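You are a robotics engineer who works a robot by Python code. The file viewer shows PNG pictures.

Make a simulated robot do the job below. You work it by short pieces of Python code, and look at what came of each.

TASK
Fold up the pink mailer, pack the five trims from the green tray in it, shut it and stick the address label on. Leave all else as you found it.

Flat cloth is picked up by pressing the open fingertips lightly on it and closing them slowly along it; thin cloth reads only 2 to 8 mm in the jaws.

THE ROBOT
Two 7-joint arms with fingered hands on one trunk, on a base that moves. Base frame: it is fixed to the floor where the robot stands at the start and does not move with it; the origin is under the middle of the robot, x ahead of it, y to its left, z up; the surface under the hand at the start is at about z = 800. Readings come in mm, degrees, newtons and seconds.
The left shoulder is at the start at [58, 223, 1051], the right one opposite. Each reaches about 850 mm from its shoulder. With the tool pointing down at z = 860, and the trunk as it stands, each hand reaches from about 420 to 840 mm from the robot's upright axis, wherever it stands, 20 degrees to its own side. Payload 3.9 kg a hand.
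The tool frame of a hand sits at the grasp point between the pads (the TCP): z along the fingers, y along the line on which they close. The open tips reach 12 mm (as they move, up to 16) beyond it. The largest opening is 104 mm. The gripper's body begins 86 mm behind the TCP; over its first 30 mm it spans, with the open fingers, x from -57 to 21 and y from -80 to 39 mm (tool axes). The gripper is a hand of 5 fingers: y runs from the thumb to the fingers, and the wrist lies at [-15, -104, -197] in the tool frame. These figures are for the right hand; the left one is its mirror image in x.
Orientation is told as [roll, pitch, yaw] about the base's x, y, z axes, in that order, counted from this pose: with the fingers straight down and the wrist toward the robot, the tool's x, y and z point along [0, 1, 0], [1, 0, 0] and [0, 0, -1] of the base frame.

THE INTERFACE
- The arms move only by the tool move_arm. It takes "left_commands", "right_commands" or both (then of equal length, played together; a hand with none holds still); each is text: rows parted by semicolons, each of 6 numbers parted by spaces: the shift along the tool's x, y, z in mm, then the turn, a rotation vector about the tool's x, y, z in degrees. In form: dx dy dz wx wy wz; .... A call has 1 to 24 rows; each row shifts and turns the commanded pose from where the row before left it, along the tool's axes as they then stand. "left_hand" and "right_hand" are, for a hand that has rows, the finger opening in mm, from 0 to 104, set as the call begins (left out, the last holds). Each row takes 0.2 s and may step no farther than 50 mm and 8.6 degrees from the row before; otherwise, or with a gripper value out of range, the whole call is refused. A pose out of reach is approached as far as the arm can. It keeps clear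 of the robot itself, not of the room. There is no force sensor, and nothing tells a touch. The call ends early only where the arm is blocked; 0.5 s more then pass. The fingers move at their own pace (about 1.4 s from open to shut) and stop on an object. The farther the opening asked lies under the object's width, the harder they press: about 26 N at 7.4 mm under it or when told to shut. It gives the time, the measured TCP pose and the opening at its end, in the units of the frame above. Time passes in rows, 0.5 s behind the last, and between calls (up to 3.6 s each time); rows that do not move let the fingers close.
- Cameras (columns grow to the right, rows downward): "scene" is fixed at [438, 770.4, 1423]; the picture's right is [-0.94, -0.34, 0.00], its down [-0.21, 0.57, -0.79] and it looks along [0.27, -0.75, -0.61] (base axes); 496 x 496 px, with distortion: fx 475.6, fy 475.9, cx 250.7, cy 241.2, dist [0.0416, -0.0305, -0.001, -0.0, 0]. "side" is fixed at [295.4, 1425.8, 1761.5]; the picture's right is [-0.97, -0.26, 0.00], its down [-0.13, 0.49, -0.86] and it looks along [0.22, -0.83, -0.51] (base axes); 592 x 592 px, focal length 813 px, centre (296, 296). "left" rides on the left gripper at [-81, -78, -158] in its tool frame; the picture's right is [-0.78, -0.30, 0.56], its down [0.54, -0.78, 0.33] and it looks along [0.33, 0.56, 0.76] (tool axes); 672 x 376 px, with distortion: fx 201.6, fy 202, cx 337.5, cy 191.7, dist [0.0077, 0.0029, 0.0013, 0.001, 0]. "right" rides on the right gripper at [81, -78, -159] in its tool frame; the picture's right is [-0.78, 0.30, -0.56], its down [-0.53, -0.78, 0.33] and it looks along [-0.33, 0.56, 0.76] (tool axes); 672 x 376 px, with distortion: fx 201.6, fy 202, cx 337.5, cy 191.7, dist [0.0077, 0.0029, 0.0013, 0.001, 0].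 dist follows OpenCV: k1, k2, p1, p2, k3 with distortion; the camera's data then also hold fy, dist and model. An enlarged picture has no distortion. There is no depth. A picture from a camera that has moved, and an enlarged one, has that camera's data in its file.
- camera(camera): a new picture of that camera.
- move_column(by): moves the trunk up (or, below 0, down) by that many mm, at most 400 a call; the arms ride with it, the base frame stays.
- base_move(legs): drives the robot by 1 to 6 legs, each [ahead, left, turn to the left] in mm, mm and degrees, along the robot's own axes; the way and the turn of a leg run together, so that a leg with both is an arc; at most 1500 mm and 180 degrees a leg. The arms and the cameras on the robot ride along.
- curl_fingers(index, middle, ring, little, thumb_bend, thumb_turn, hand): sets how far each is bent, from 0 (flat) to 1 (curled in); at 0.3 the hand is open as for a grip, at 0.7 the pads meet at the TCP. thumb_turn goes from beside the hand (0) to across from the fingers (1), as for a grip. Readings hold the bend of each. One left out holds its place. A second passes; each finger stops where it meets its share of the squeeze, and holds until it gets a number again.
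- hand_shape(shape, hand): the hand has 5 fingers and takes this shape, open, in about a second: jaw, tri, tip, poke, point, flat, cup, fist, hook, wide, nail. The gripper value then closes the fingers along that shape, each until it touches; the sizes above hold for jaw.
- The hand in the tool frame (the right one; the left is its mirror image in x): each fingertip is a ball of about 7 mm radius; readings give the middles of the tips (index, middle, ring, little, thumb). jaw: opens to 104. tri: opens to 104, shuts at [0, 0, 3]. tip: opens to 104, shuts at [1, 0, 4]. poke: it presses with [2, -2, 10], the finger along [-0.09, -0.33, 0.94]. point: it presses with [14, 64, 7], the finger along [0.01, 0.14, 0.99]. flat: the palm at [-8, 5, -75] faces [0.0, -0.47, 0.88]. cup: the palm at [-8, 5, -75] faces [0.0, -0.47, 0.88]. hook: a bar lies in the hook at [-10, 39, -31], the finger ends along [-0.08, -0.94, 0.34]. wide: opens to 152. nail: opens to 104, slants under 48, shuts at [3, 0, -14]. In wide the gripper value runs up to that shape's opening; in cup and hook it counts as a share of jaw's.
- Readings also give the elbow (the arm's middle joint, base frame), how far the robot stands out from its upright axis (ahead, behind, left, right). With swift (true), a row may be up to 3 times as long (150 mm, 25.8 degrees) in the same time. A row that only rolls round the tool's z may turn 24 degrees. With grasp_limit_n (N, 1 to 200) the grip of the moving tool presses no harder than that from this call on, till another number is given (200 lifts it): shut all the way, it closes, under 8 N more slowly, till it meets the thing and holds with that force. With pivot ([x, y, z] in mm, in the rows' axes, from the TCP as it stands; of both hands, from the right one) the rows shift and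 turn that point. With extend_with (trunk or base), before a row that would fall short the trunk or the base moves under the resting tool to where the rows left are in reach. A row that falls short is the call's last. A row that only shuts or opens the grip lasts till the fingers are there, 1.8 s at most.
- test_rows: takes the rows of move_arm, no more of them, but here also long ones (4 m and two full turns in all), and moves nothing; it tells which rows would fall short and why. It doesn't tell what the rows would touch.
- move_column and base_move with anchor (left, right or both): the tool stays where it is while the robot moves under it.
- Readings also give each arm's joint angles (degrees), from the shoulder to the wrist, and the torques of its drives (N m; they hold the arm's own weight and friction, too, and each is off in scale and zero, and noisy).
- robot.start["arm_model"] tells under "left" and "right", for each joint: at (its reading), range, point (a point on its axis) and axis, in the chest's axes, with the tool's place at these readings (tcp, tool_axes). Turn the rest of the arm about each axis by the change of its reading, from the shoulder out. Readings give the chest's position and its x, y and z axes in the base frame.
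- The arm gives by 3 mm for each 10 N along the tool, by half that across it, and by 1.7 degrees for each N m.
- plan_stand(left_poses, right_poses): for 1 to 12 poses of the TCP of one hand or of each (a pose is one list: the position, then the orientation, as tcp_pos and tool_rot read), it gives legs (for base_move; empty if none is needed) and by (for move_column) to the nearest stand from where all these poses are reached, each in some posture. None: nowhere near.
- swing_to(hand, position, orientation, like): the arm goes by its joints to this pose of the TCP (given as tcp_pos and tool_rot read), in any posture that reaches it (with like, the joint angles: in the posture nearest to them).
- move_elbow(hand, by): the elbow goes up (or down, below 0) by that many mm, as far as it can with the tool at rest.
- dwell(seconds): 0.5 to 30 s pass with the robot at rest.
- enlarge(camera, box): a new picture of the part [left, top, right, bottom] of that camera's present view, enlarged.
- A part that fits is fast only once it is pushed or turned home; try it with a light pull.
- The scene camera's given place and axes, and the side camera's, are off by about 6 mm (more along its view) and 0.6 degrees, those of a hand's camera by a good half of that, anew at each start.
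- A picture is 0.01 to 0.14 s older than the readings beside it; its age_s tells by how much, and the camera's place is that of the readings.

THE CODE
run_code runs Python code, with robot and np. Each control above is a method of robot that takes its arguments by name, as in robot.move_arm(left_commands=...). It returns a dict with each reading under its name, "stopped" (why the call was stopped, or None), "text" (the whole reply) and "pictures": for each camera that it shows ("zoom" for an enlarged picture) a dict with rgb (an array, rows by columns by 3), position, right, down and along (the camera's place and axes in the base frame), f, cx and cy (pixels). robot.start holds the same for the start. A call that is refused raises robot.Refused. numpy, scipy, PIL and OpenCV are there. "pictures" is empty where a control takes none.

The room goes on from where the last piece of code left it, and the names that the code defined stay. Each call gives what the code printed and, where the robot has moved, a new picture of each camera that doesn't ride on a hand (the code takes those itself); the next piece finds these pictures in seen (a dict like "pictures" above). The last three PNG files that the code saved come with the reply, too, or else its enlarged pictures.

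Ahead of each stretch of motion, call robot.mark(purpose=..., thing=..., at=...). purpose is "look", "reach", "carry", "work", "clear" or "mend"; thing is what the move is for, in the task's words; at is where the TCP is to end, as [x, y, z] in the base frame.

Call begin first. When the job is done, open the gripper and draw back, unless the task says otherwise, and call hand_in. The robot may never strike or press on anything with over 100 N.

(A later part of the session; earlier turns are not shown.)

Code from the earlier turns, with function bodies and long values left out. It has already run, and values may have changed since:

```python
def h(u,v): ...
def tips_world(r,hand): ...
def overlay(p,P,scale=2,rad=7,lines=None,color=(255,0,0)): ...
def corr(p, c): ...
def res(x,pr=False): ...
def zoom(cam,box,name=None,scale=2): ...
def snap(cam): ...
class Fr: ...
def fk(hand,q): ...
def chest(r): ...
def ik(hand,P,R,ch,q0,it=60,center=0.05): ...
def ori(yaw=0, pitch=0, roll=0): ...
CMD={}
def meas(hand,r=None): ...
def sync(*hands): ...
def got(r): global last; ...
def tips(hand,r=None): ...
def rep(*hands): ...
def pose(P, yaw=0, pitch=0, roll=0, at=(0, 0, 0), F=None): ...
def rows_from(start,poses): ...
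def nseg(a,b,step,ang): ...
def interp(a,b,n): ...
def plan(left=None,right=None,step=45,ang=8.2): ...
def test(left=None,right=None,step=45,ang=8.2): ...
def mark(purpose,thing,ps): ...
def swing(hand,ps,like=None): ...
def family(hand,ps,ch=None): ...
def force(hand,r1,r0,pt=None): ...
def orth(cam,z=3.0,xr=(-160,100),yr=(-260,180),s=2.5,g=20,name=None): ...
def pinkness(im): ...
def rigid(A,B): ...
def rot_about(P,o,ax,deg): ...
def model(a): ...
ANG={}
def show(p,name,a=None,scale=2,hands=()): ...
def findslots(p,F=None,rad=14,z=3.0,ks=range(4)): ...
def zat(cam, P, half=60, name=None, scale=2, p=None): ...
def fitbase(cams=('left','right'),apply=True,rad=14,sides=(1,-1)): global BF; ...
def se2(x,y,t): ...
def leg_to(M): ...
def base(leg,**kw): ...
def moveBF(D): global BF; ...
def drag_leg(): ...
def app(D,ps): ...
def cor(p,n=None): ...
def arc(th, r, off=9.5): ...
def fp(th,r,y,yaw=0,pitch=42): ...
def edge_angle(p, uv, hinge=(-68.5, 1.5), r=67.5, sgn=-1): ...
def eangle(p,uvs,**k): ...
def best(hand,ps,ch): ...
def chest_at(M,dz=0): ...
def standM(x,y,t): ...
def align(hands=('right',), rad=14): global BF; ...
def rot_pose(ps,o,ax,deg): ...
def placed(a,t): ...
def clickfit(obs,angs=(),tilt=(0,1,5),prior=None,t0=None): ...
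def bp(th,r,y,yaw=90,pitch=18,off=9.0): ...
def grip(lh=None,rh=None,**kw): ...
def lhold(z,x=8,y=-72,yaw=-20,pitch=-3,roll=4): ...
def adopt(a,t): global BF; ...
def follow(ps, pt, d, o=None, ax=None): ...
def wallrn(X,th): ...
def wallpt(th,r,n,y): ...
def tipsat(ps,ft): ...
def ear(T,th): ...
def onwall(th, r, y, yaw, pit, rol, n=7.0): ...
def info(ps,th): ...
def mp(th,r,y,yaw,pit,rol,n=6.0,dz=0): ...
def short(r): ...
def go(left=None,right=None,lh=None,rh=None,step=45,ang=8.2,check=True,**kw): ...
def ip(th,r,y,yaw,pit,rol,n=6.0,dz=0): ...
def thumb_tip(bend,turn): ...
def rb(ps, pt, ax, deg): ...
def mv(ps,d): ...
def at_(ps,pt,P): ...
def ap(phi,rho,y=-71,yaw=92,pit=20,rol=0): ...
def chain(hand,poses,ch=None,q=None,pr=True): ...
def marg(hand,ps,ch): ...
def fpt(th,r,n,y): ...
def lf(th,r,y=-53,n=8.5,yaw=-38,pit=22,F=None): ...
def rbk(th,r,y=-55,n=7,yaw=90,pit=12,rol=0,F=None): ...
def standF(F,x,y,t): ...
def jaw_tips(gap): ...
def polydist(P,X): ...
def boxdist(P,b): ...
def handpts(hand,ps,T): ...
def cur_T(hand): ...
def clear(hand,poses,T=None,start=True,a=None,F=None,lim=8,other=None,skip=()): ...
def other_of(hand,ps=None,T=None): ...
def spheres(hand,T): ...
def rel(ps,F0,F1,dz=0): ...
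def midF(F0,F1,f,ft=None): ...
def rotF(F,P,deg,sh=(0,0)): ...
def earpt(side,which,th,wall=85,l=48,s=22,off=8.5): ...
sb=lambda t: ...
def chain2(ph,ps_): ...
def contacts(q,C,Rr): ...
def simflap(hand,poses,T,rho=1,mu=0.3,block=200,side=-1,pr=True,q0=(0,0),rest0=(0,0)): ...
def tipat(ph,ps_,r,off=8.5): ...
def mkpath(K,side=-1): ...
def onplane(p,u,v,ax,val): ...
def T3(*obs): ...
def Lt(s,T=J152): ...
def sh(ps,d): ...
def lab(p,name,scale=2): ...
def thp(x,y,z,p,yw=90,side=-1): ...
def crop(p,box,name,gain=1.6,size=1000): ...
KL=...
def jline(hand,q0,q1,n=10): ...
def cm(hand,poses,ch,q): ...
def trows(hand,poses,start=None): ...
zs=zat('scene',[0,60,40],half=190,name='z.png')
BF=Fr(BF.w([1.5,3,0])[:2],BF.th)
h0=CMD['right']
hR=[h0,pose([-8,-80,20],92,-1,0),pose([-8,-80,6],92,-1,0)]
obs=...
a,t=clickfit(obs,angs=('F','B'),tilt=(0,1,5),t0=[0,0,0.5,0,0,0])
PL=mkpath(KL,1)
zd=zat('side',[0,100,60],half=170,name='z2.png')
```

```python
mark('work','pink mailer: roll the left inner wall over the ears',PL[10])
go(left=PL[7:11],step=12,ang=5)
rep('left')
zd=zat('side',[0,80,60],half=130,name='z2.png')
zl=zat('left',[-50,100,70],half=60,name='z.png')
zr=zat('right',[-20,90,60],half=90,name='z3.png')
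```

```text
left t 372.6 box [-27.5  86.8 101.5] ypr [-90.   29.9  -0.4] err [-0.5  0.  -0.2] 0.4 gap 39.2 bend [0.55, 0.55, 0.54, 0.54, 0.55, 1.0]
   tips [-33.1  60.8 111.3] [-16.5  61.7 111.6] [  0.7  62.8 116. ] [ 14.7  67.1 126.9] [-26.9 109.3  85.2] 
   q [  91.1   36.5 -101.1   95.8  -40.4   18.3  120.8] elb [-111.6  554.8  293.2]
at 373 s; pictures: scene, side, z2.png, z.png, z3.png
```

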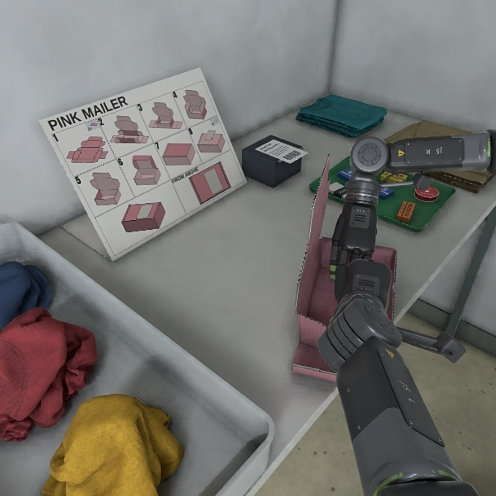

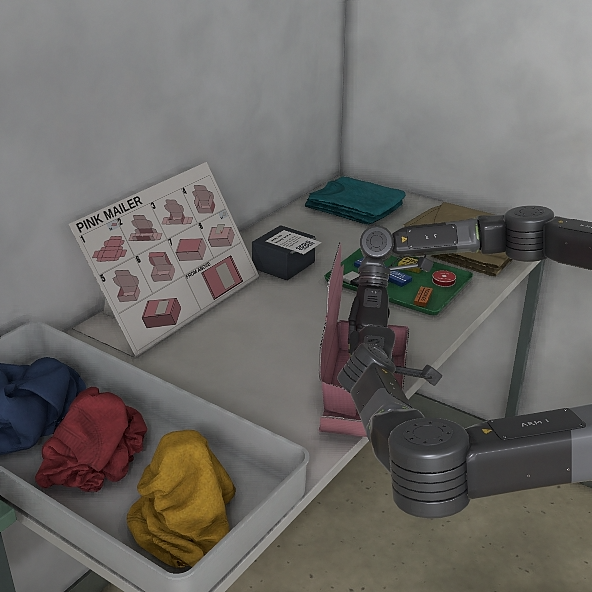

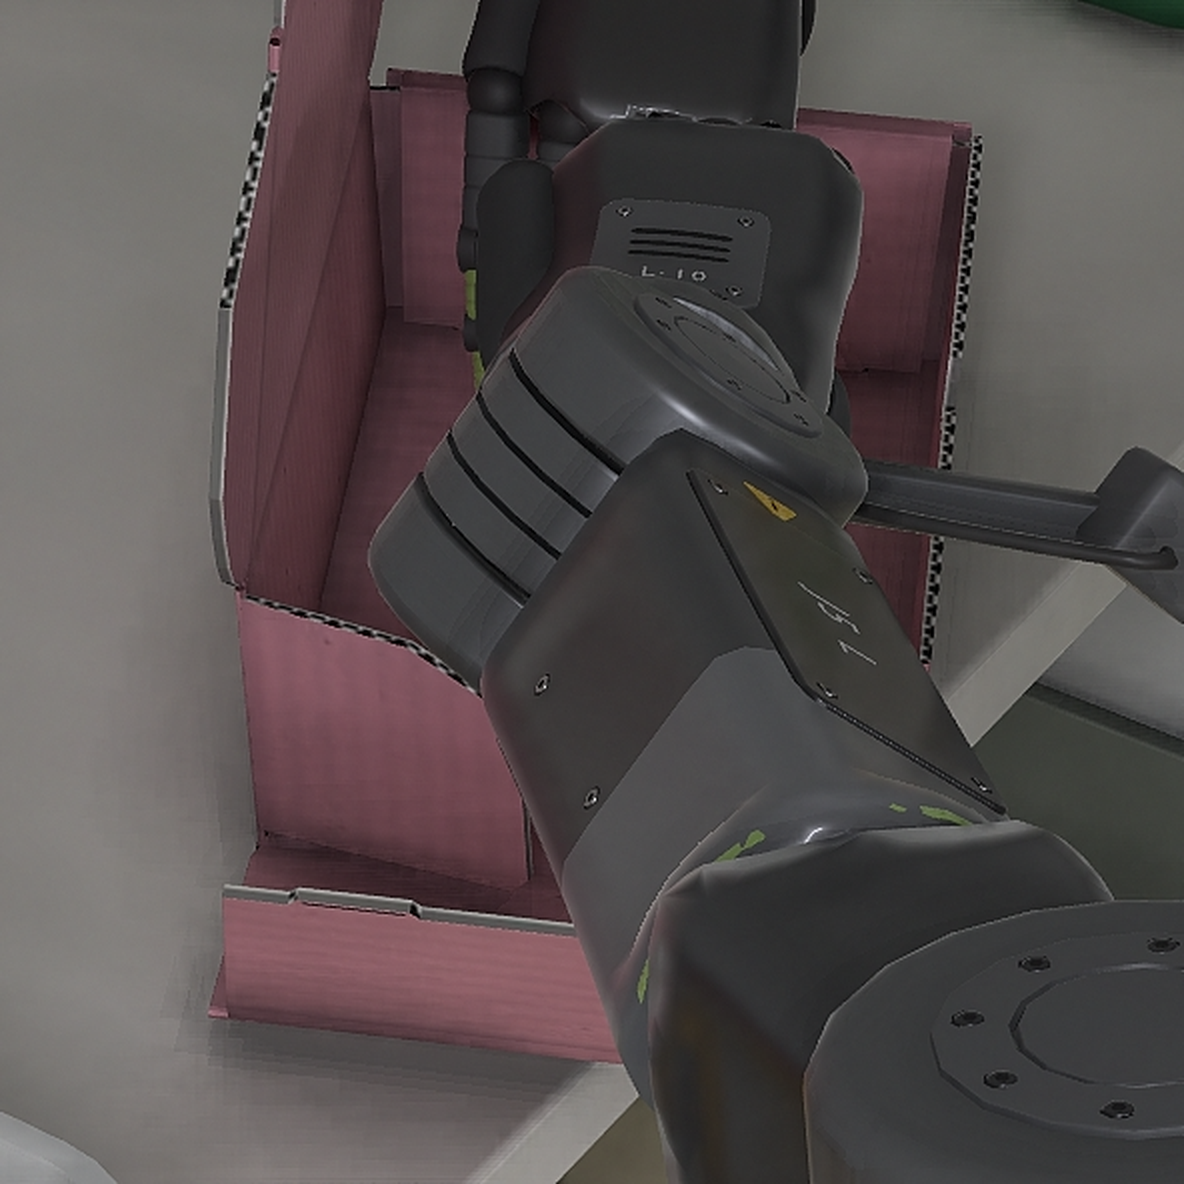

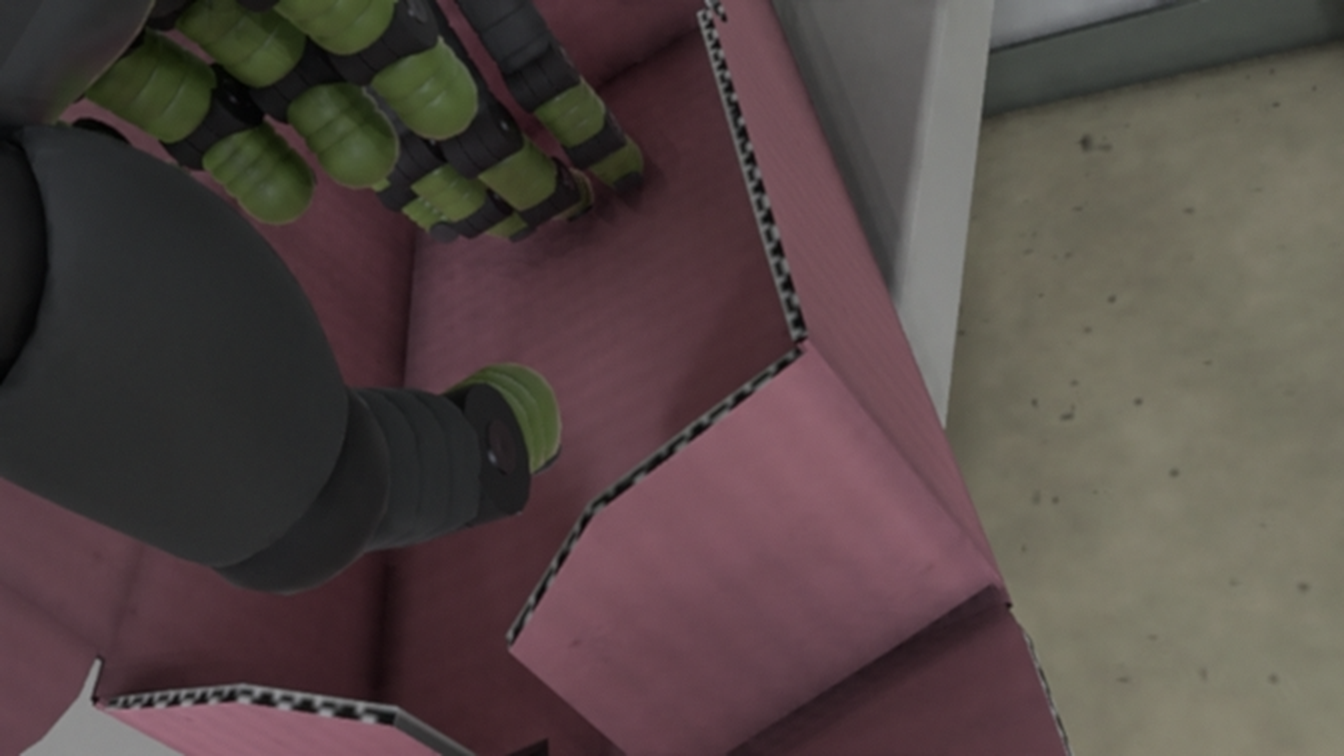

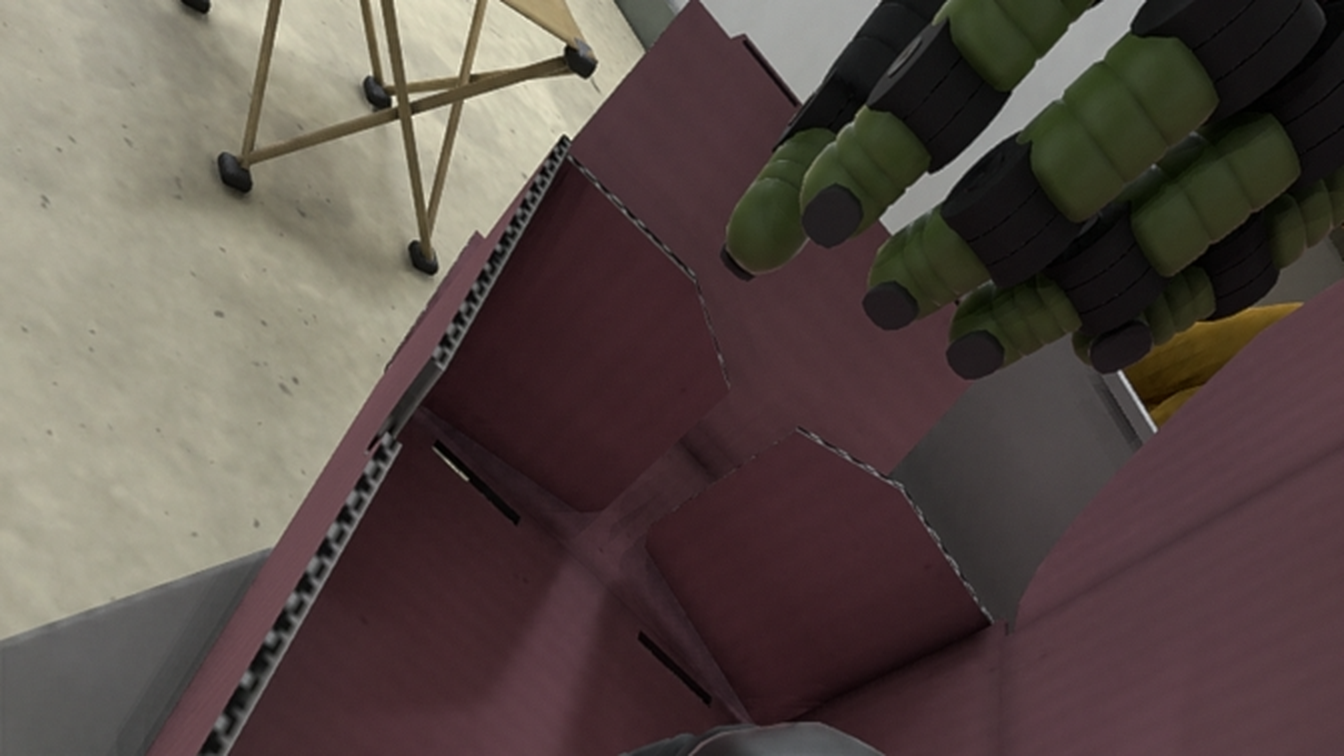

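```python
zs=zat('scene',[40,170,40],half=80,name='z.png')
zr2=zat('right',[-50,170,50],half=90,name='z3.png')
zl2=zat('left',[-40,170,40],half=100,name='z2.png')
```

```text
at 373 s; pictures: z.png, z3.png, z2.png
```

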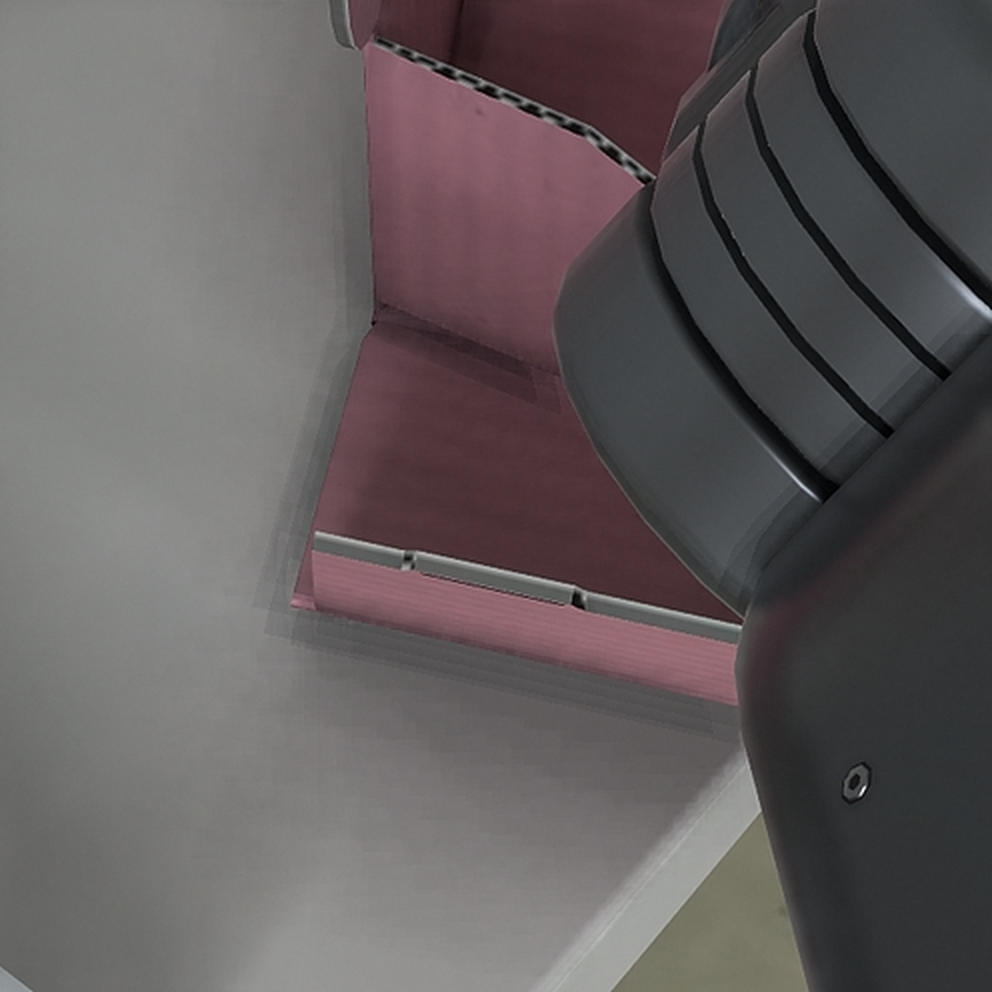

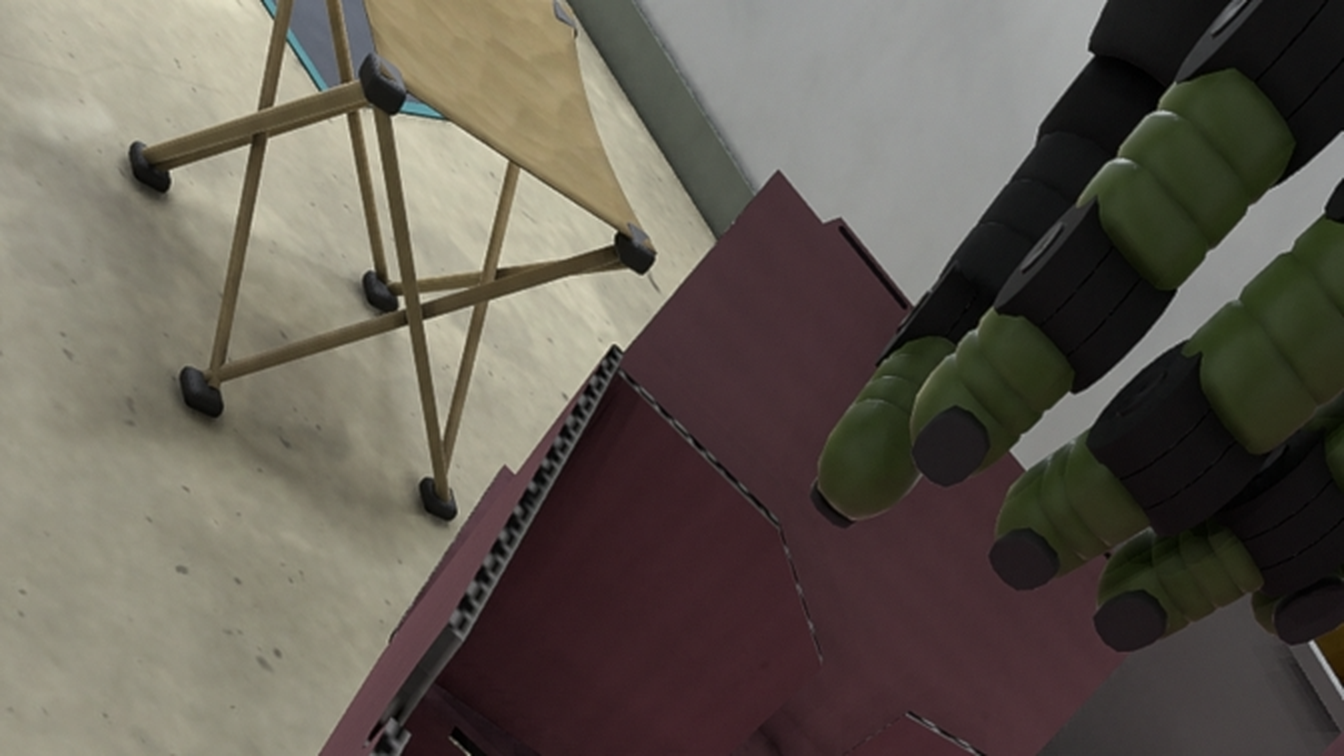

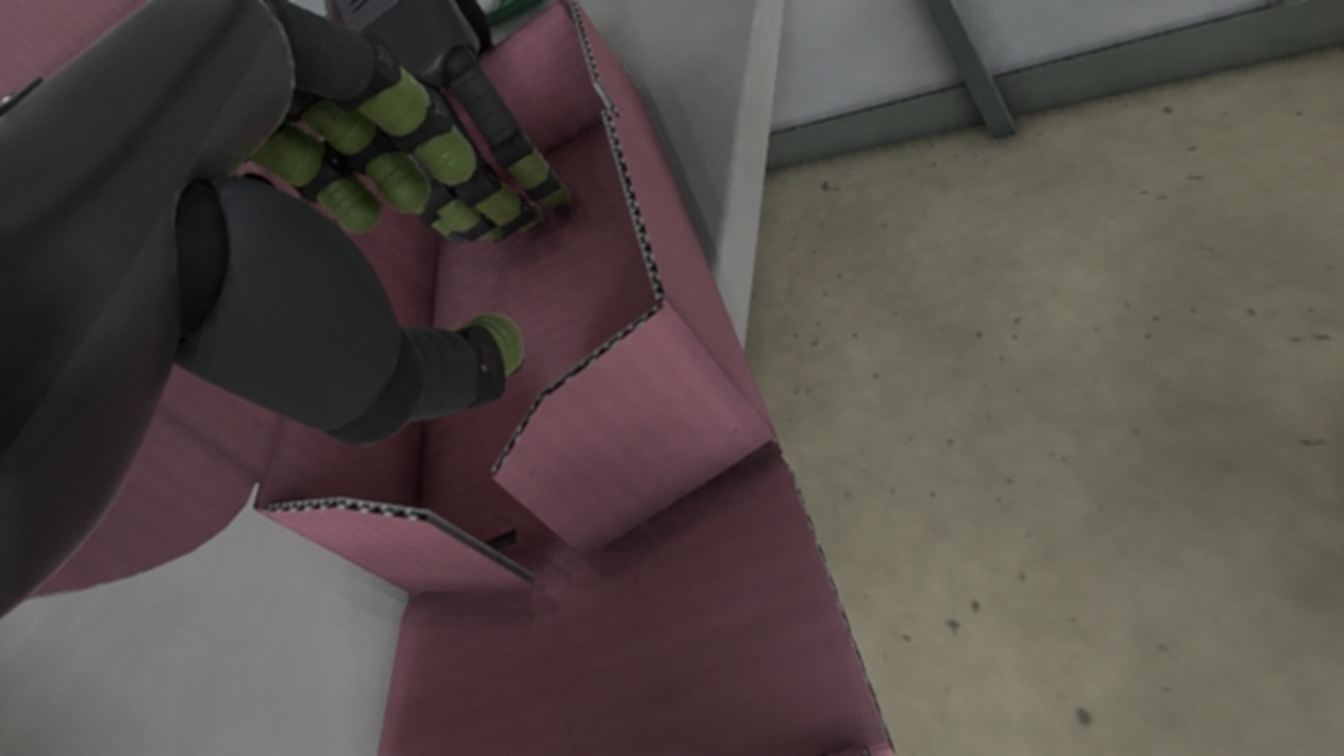

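```python
ANG.update(oL=15,iL=50,sL=15)
obs=[(zs,292,603,'oL',2),(zs,315,541,'iL',2),(zs,374,324,'oL',3),(zs,371,40,'B',2),(zd,209,1013,'oL',2),(zd,224,890,'iL',2),(zd,258,848,'oL',3),(zd,241,595,'B',2),(zd,978,138,'F',1),
     (zr2,779,171,'iL',1),(zr2,504,466,'oL',1),(zr2,615,348,'F',5),(zl2,660,300,'F',5),(zl2,781,455,'oL',0),(zl2,258,507,'B',2),(zl2,408,594,'oL',3)]
a,t=clickfit(obs,angs=('F','B','oL','iL'),tilt=(0,1,5),t0=[0,0,0.5,0,0,0])
m=model(a); print(m['oL'].round(1).tolist(),m['iL'].round(1).tolist())
print(onplane(zl2,660,300,2,70),onplane(zl2,781,455,2,3),onplane(zl2,258,507,2,70),onplane(zl2,408,594,2,3),onplane(zl2,495,472,2,52),onplane(zl2,427,512,2,56))
```

```text
pose [-1.2  0.2  0.5  0.   0.  -0.7] {'F': 89.4, 'B': 84.5, 'oL': 6.4, 'iL': 57.1} resid [1.2 1.5 1.6 2.6 1.  1.1 1.5 2.1 1.7 4.9 5.3 1.7 1.8 3.1 1.6 2. ]
[[-70.5, 107.0, 1.5], [-70.5, 174.6, 9.1], [70.5, 174.6, 9.1], [70.5, 107.0, 1.5], [-70.5, 107.0, 1.5]] [[-66.0, 180.6, 11.5], [-63.0, 210.5, 71.5], [63.0, 210.5, 71.5], [66.0, 180.6, 11.5], [-66.0, 180.6, 11.5]]
[-69.5 103.3  70. ] [-67.6 108.2   3. ] [ 76.  104.2  70. ] [ 71.2 104.9   3. ] [ -4.1 114.2  52. ] [ 16.6 120.   56. ]
at 373 s; pictures: none, as the robot has not moved
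```

```python
adopt(a,t); ANG['F']=88.5
TB=[(-28,150,98,33),(-32,222,100,42),(-36,252,58,61),(-37,245,12,75),(-37,228,-4,81)]
TW=[(-37,200,-4,83),(-37,172,1,85),(-36,163,18.3,85),(-35,154,36.5,84),(-33,141.9,45,79),(-29,128.5,49.5,68),(-24,119.5,52,55),(-19,115,52,42),(-16,114.5,50,28),(-14,114.5,49,16)]
PB=[thp(*k,side=1) for k in TB]; PW=[thp(*k,side=1) for k in TW]
clear('left',PB,T=40,lim=22)
clear('left',PW,T=40,start=PB[-1],lim=22,skip=('iL','oL'),other=other_of('right'))
chain('left',PB+PW)
```

```text
BF [477.9 125.6 799. ] 4.0 TF [401.4 288.2   0. ]
  l 0 [-28. 128. 116.] {'eFL': (13, 'thumb')}
  l 1 [-32. 203. 121.] {'iL': (19, 'thumb')}
  l 2 [-36. 241.  84.] {'iL': (17, 'thumb')}
  l 3 [-37. 241.  40.] {'iL': (9, 'index')}
  l 4 [-37. 227.  25.] {'iL': (6, 'index')}
  l 0 [-37. 200.  25.] {}
  l 1 [-37. 173.  30.] {'table': (14, 'palm')}
  l 2 [-36. 164.  47.] {'table': (13, 'palm')}
  l 3 [-35. 154.  65.] {'table': (16, 'palm')}
  l 4 [-33. 139.  73.] {'eFL': (22, 'thumb')}
  l 5 [-29. 121.  77.] {'eFL': (8, 'thumb')}
  l 6 [-24. 106.  77.] {'eFL': (-2, 'thumb')}
  l 7 [-19.  96.  73.] {'eFL': (-7, 'thumb'), 'eBL': (20, 'thumb')}
  l 8 [-16.  91.  66.] {'eFL': (-8, 'thumb'), 'eBL': (17, 'thumb')}
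  l 9 [-14.  88.  60.] {'eFL': (-8, 'thumb'), 'eBL': (15, 'thumb')}
l tcp [-28. 128. 116.] wrist [-13. 322. 225.] elb [-138.  593.  281.] [ 88.  44. -96.  99. -35.  22. 113.] e 0.0 mg 45
l tcp [-32. 203. 121.] wrist [-17. 412. 198.] elb [-192.  657.  237.] [ 70.  57. -78. 102. -26.  32.  96.] e 0.0 mg 42
l tcp [-36. 241.  84.] wrist [-21. 464.  89.] elb [-239.  662.  161.] [ 43.  55. -58.  92.  -6.  48.  66.] e 0.0 mg 52
l tcp [-37. 241.  40.] wrist [-22. 458.  -9.] elb [-251.  621.  105.] [ 34.  44. -54.  76.  -0.  65.  54.] e 0.0 mg 50
l tcp [-37. 227.  25.] wrist [-22. 437. -47.] elb [-251.  589.   81.] [ 33.  37. -52.  68.   1.  72.  51.] e 0.0 mg 43
l tcp [-37. 200.  25.] wrist [-22. 408. -55.] elb [-247.  567.   71.] [ 34.  32. -52.  66.   0.  72.  50.] e 0.0 mg 43
l tcp [-37. 173.  30.] wrist [-22. 378. -57.] elb [-244.  545.   64.] [ 34.  29. -52.  64.  -0.  71.  49.] e 0.0 mg 44
l tcp [-36. 164.  47.] wrist [-21. 369. -40.] elb [-242.  548.   67.] [ 35.  29. -52.  68.   0.  68.  50.] e 0.0 mg 47
l tcp [-35. 154.  65.] wrist [-20. 361. -18.] elb [-238.  552.   71.] [ 36.  30. -52.  72.  -0.  63.  51.] e 0.0 mg 52
l tcp [-33. 139.  73.] wrist [-18. 353.   9.] elb [-229.  558.   81.] [ 38.  32. -53.  77.  -2.  56.  54.] e 0.0 mg 55
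l tcp [-29. 121.  77.] wrist [-14. 342.  54.] elb [-208.  569.  107.] [ 44.  35. -59.  83.  -8.  44.  61.] e 0.0 mg 58
l tcp [-24. 106.  77.] wrist [ -9. 327. 105.] elb [-177.  575.  150.] [ 56.  38. -70.  88. -15.  32.  74.] e 0.0 mg 56
l tcp [-19.  96.  73.] wrist [ -4. 305. 150.] elb [-144.  568.  208.] [ 71.  38. -85.  90. -24.  24.  90.] e 0.0 mg 54
l tcp [-16.  91.  66.] wrist [ -1. 275. 191.] elb [-116.  541.  283.] [  89.   34. -104.   90.  -31.   20.  109.] e 0.0 mg 43
l tcp [-14.  88.  60.] wrist [  1. 242. 220.] elb [-105.  499.  342.] [ 102.   26. -118.   88.  -36.   20.  124.] e 0.0 mg 29
at 373 s; pictures: none, as the robot has not moved
```

```python
TB=[(-28,150,98,33),(-32,225,100,42),(-36,257,58,61),(-38,252,12,75),(-38,232,-6,81)]
PB=[thp(*k,side=1) for k in TB]
mark('mend','pink mailer: get behind the left flap again',PB[-1])
go(left=PB,step=35)
mark('work','pink mailer: fold the left side wall up',PW[3])
go(left=PW[:4],step=11,ang=5)
rep()
zd=zat('side',[0,100,60],half=150,name='z2.png')
zl=zat('left',[-40,140,50],half=80,name='z.png')
zr=zat('right',[-20,120,60],half=90,name='z3.png')
```

```text
left t 377.7 box [-35.8 159.3  64. ] ypr [-91.4  83.5   1.3] err [-0.8  5.3 -1.1] 0.5 gap 43.2 bend [0.57, 0.56, 0.59, 0.59, 0.52, 1.0]
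   tips [-41.4 153.4  87.1] [-24.8 152.6  89.6] [ -7.6 157.   86. ] [  6.3 168.4  89.9] [-37.2 160.5  30.8] 
   q [ 36.5  31.8 -53.9  73.3   2.   63.3  50. ] elb [-236.   557.2   72.4]
right t 377.7 box [ -3.5 -80.1  18.2] ypr [91.8  0.5 -0.5] err [ 0.3  0.5 12.2] 1.6 gap 59.8 bend [0.48, 0.48, 0.47, 0.47, 0.46, 0.99]
   tips [-10.6 -44.5  15. ] [  6.2 -43.6  15.1] [ 23.1 -42.1  17. ] [ 37.6 -39.5  30.8] [  -2.9 -117.6   14.6] 
   q [ 83.2  31.4 -85.2  52.3 -59.3  80.1  89.8] elb [-285.9 -206.2  257.7]
at 378 s; pictures: scene, side, z2.png, z.png, z3.png
```

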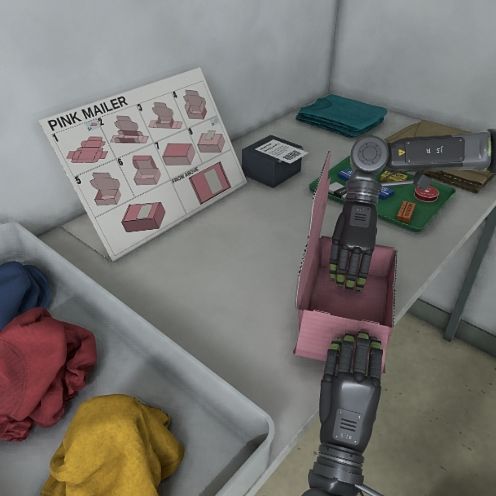

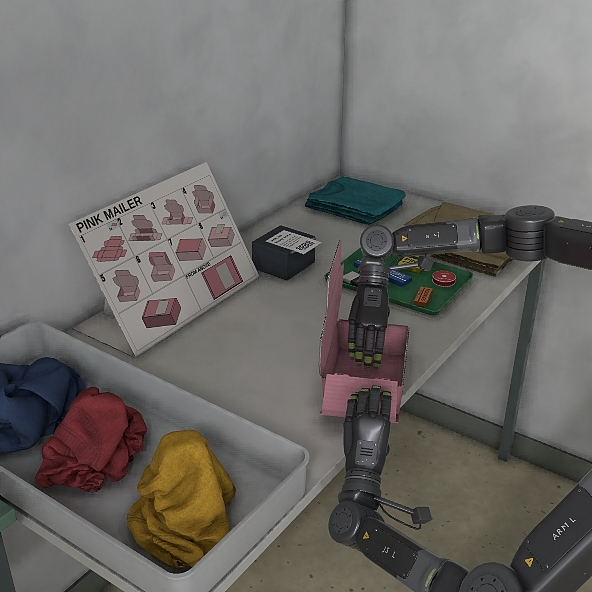

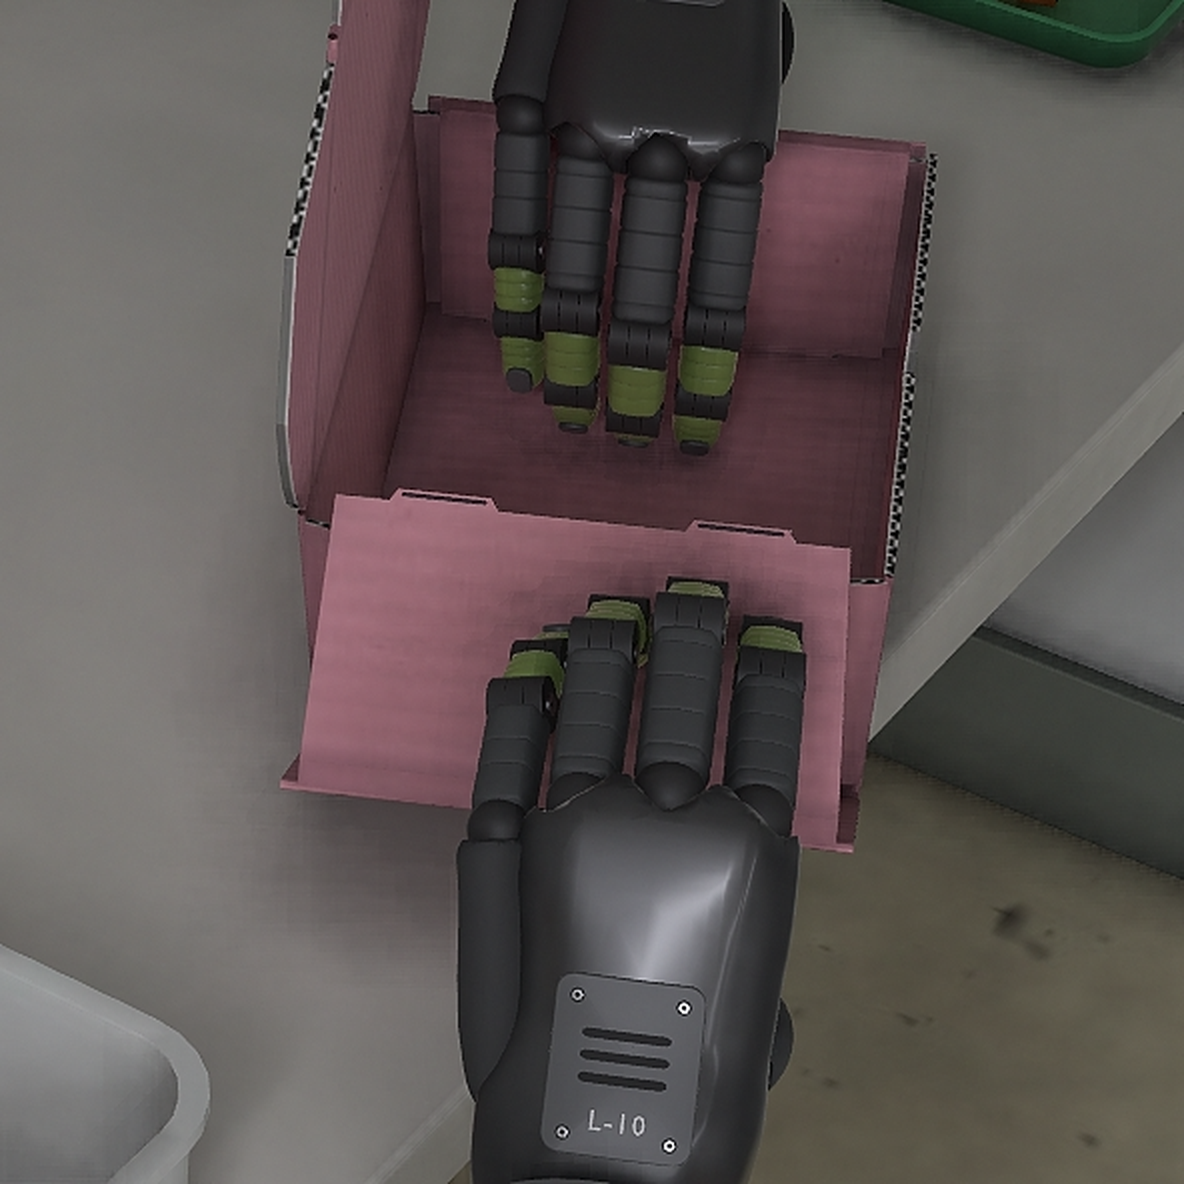

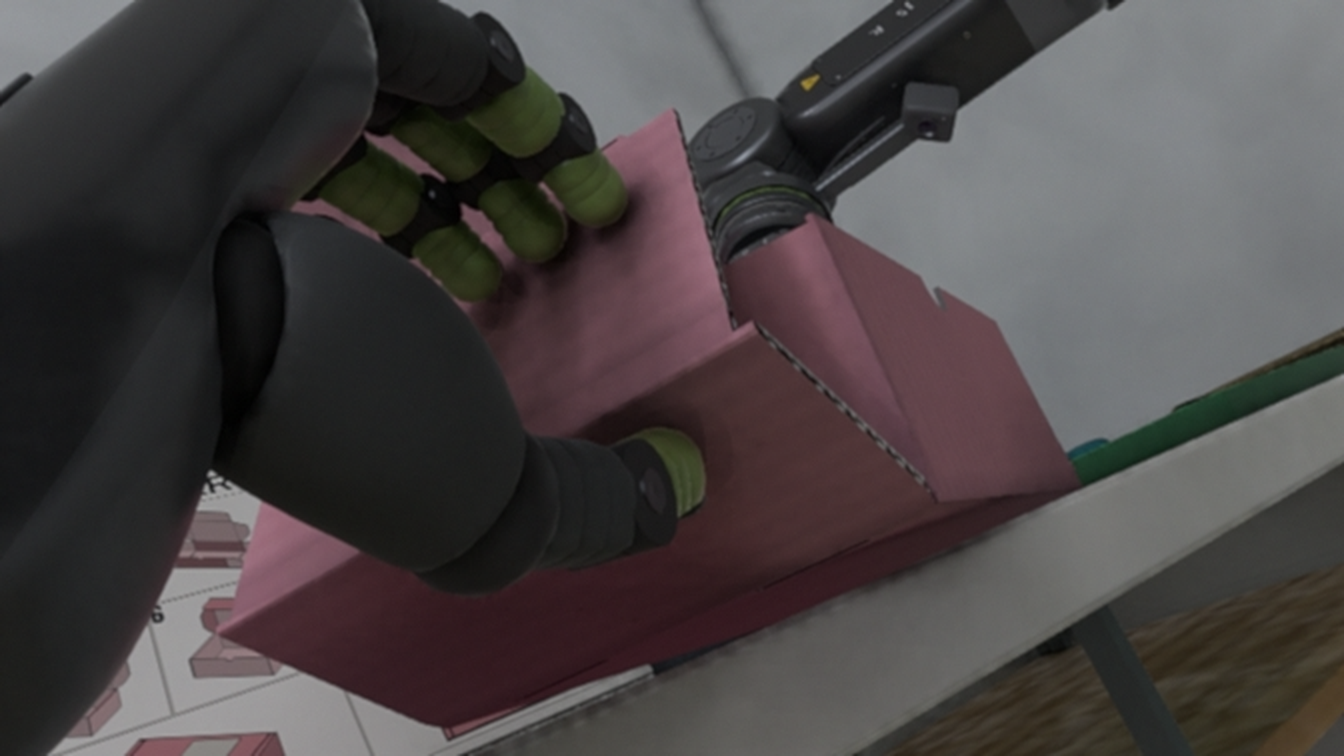

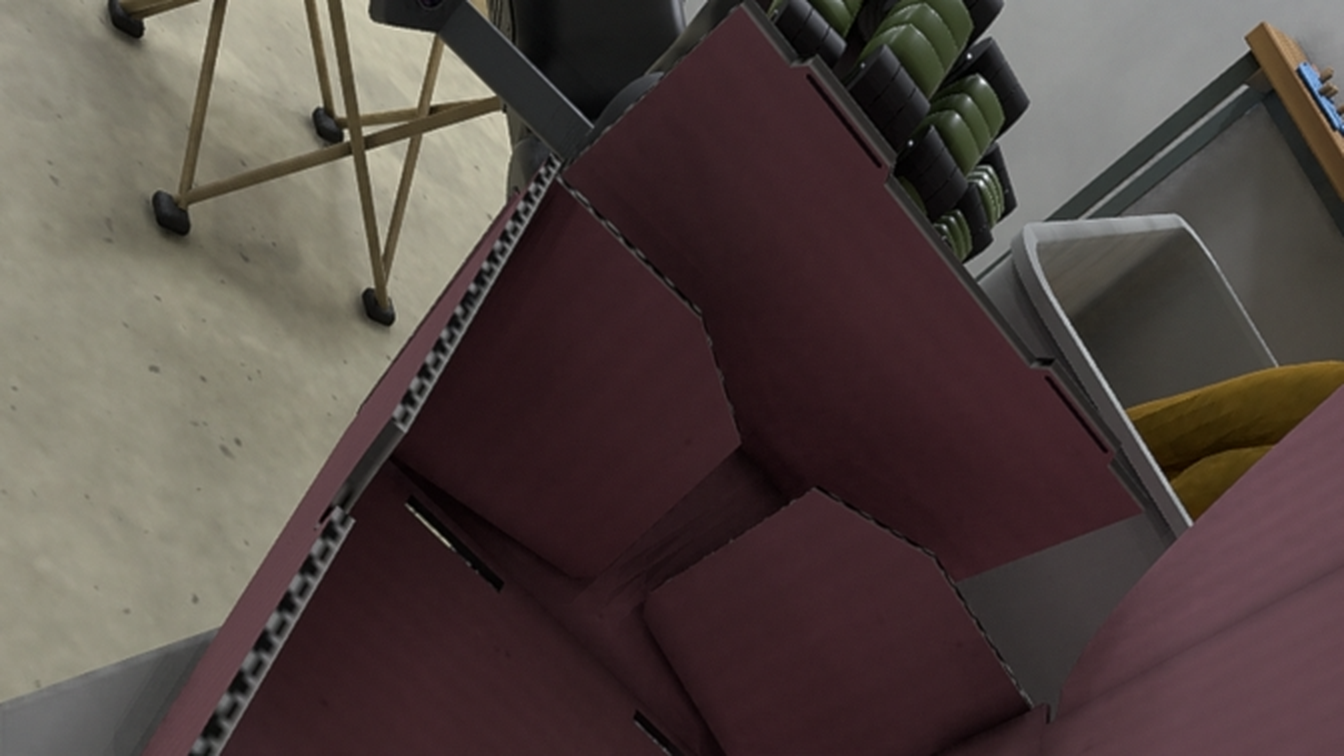

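```python
mark('work','pink mailer: fold the left side wall up',PW[6])
go(left=PW[4:7],right=[sh(CMD['right'],[0,0,-4])],step=10,ang=5)
rep()
zd=zat('side',[0,100,60],half=150,name='z2.png')
zl=zat('left',[-50,105,60],half=70,name='z.png')
zr=zat('right',[-10,100,60],half=90,name='z3.png')
```

```text
left t 379.9 box [-24.8 107.7  78.1] ypr [-90.6  54.9   0.4] err [-0.8  2.1  1.1] 0.3 gap 39.5 bend [0.55, 0.55, 0.54, 0.54, 0.55, 1.0]
   tips [-30.6  88.5  97.9] [-14.2  88.4  98.2] [  2.2  91.7 102.2] [ 17.3  99.8 109.3] [-24.9 122.1  53.5] 
   q [ 57.5  39.1 -72.3  88.4 -11.2  31.8  70.9] elb [-173.8  577.2  157.7]
right t 379.9 box [ -2.1 -80.7  15.3] ypr [91.8  0.8 -0.6] err [ 1.7 -0.1 13.3] 1.9 gap 61.6 bend [0.47, 0.45, 0.47, 0.47, 0.47, 0.99]
   tips [ -8.9 -44.5  11.8] [  7.6 -41.6  11.8] [ 24.5 -42.7  14.3] [ 39.  -40.1  28.2] [  -1.5 -118.1   11.5] 
   q [ 82.8  31.  -85.   51.4 -59.1  80.1  89.2] elb [-288.  -206.6  254. ]
at 380 s; pictures: scene, side, z2.png, z.png, z3.png
```

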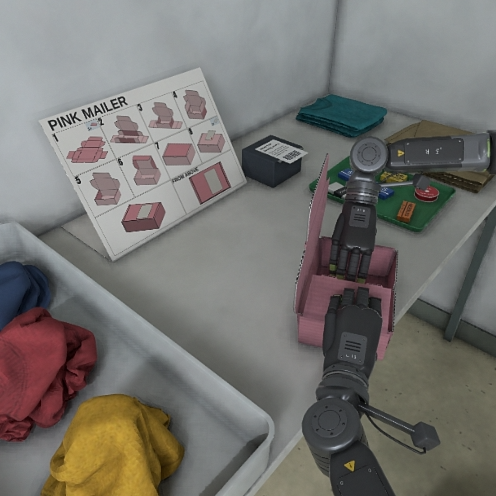

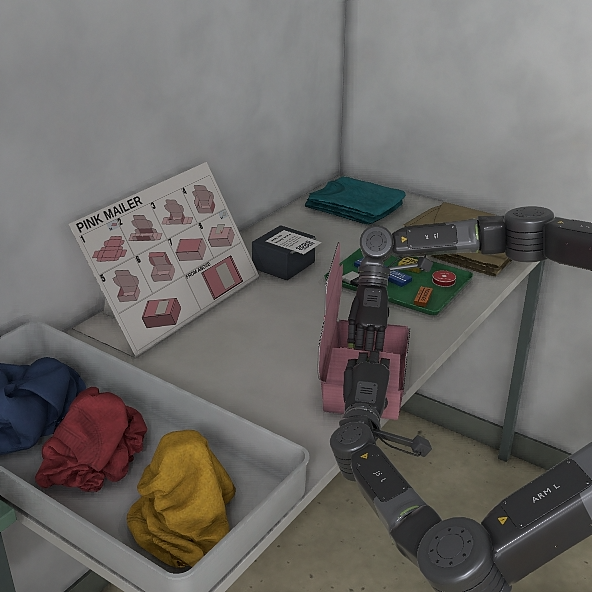

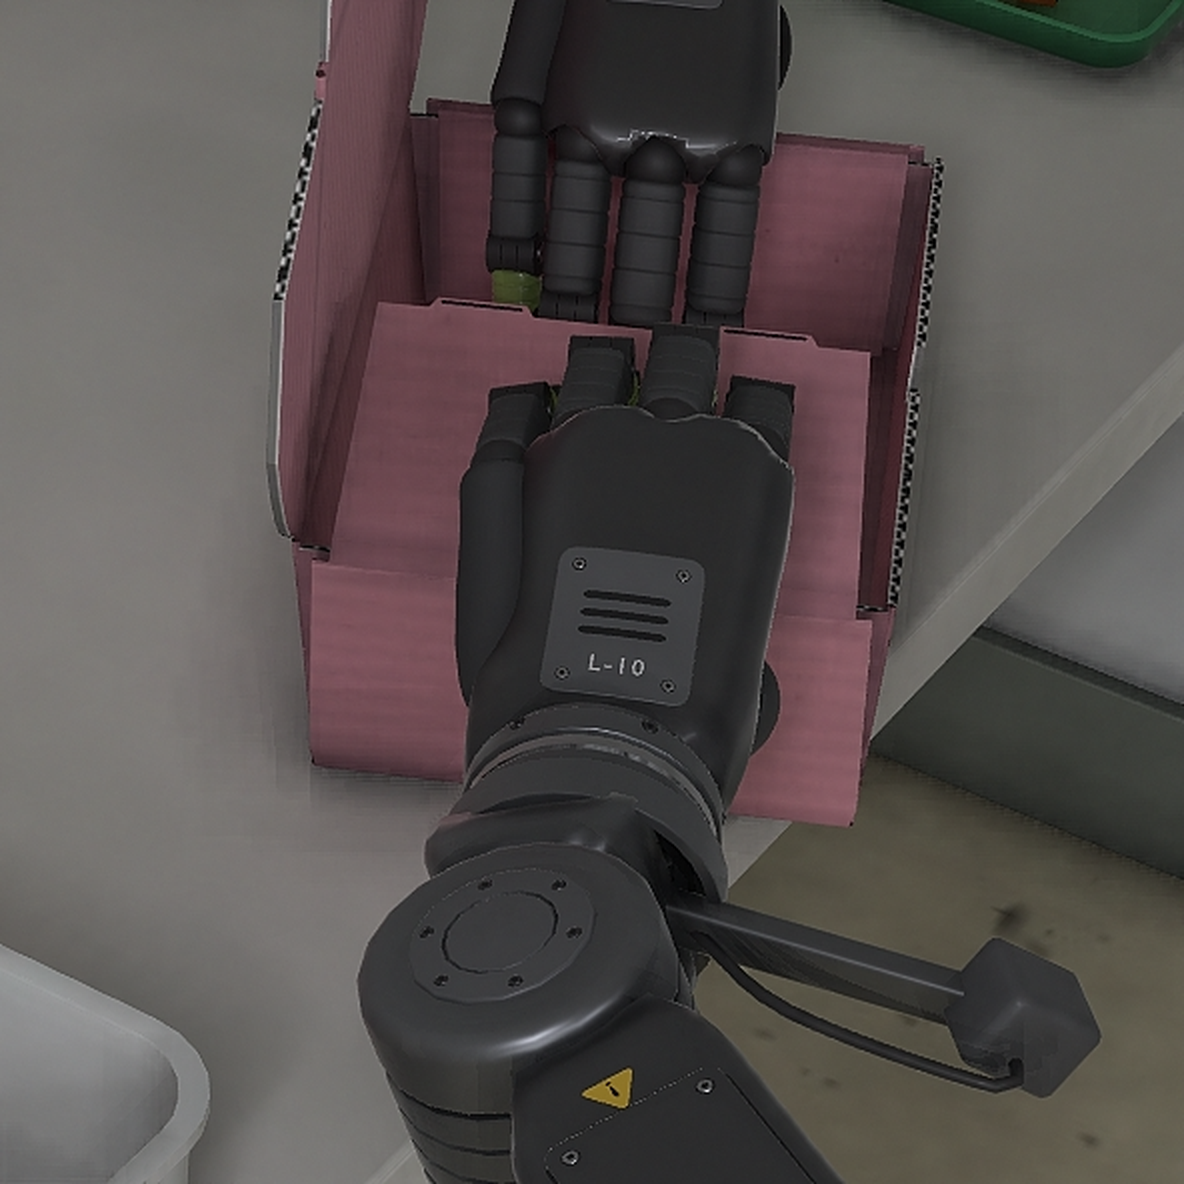

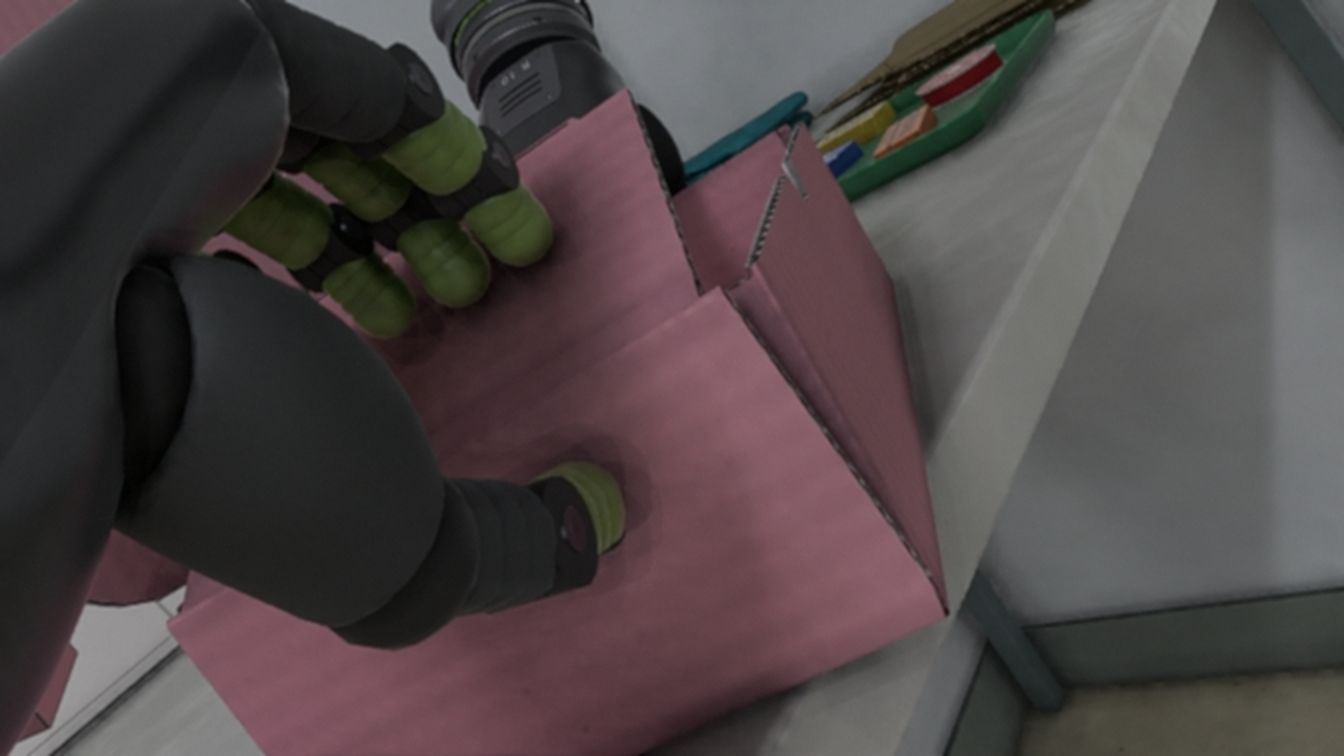

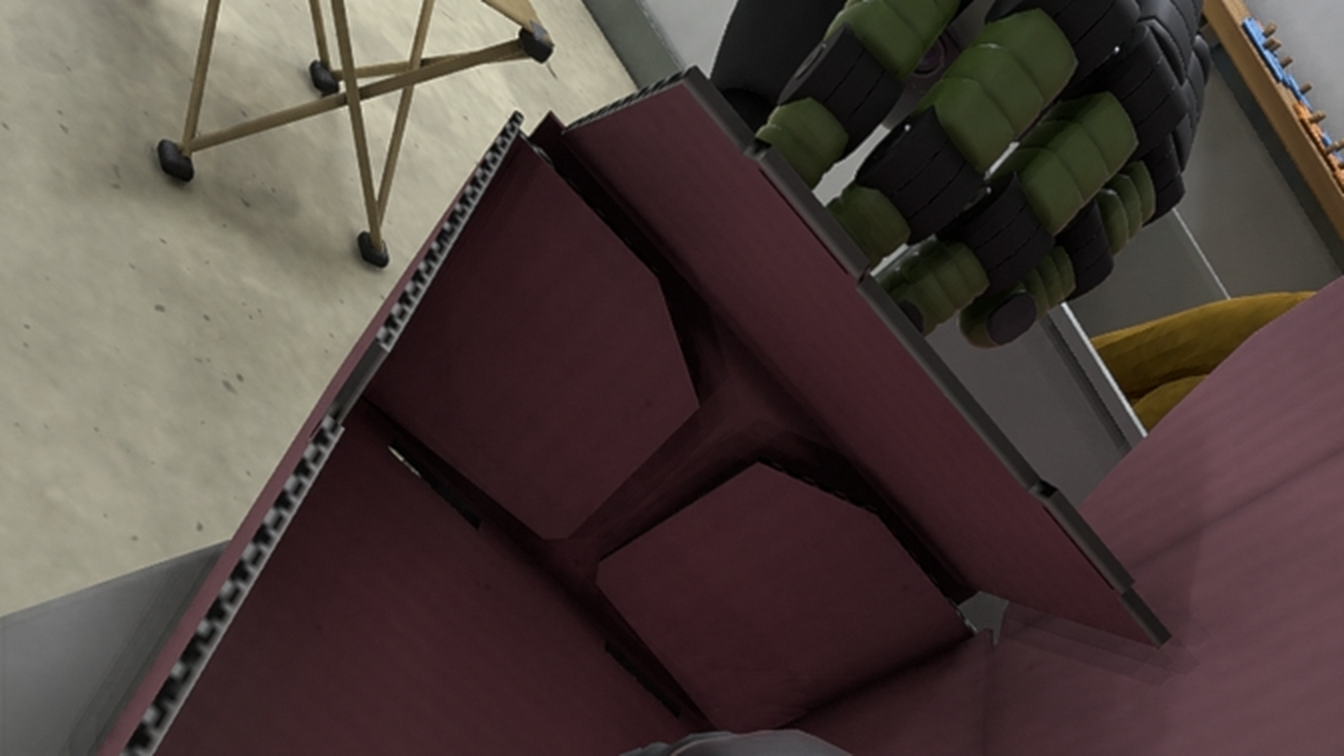

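```python
PX=PW[7:]+[thp(-14,115,44,10,side=1),thp(-12,115.5,37,3,side=1)]
mark('work','pink mailer: roll the left inner wall down over the ears',PX[-1])
go(left=PX,step=10,ang=5)
rep()
zl=zat('left',[-50,100,60],half=60,name='z.png')
zr=zat('right',[-10,90,40],half=90,name='z3.png')
```

```text
left t 383.1 box [-12.1  88.7  43.5] ypr [-90.    2.9   0.3] err [-0.1  1.5  2. ] 0.3 gap 40.0 bend [0.54, 0.54, 0.54, 0.54, 0.54, 1.0]
   tips [-17.7  61.2  40.6] [-1.3 61.  40.7] [15.  60.  45.9] [30.1 59.6 56.7] [-12.4 117.   39.4] 
   q [ 113.7   13.1 -134.9   83.8  -21.8   21.6  123.5] elb [-107.3  429.8  403.9]
right t 383.1 box [ -2.5 -80.5  14.3] ypr [91.8  0.9 -0.6] err [ 1.3  0.1 12.3] 2.0 gap 61.0 bend [0.44, 0.47, 0.51, 0.51, 0.48, 1.0]
   tips [-10.1 -39.5  10.9] [  6.7 -43.1  12.1] [ 24.4 -46.8  12.9] [ 38.1 -44.4  27.4] [  -1.3 -117.6   10.6] 
   q [ 82.7  30.8 -85.   51.4 -59.1  80.   89.3] elb [-283.9 -206.3  254.9]
at 383 s; pictures: scene, side, z.png, z3.png
```

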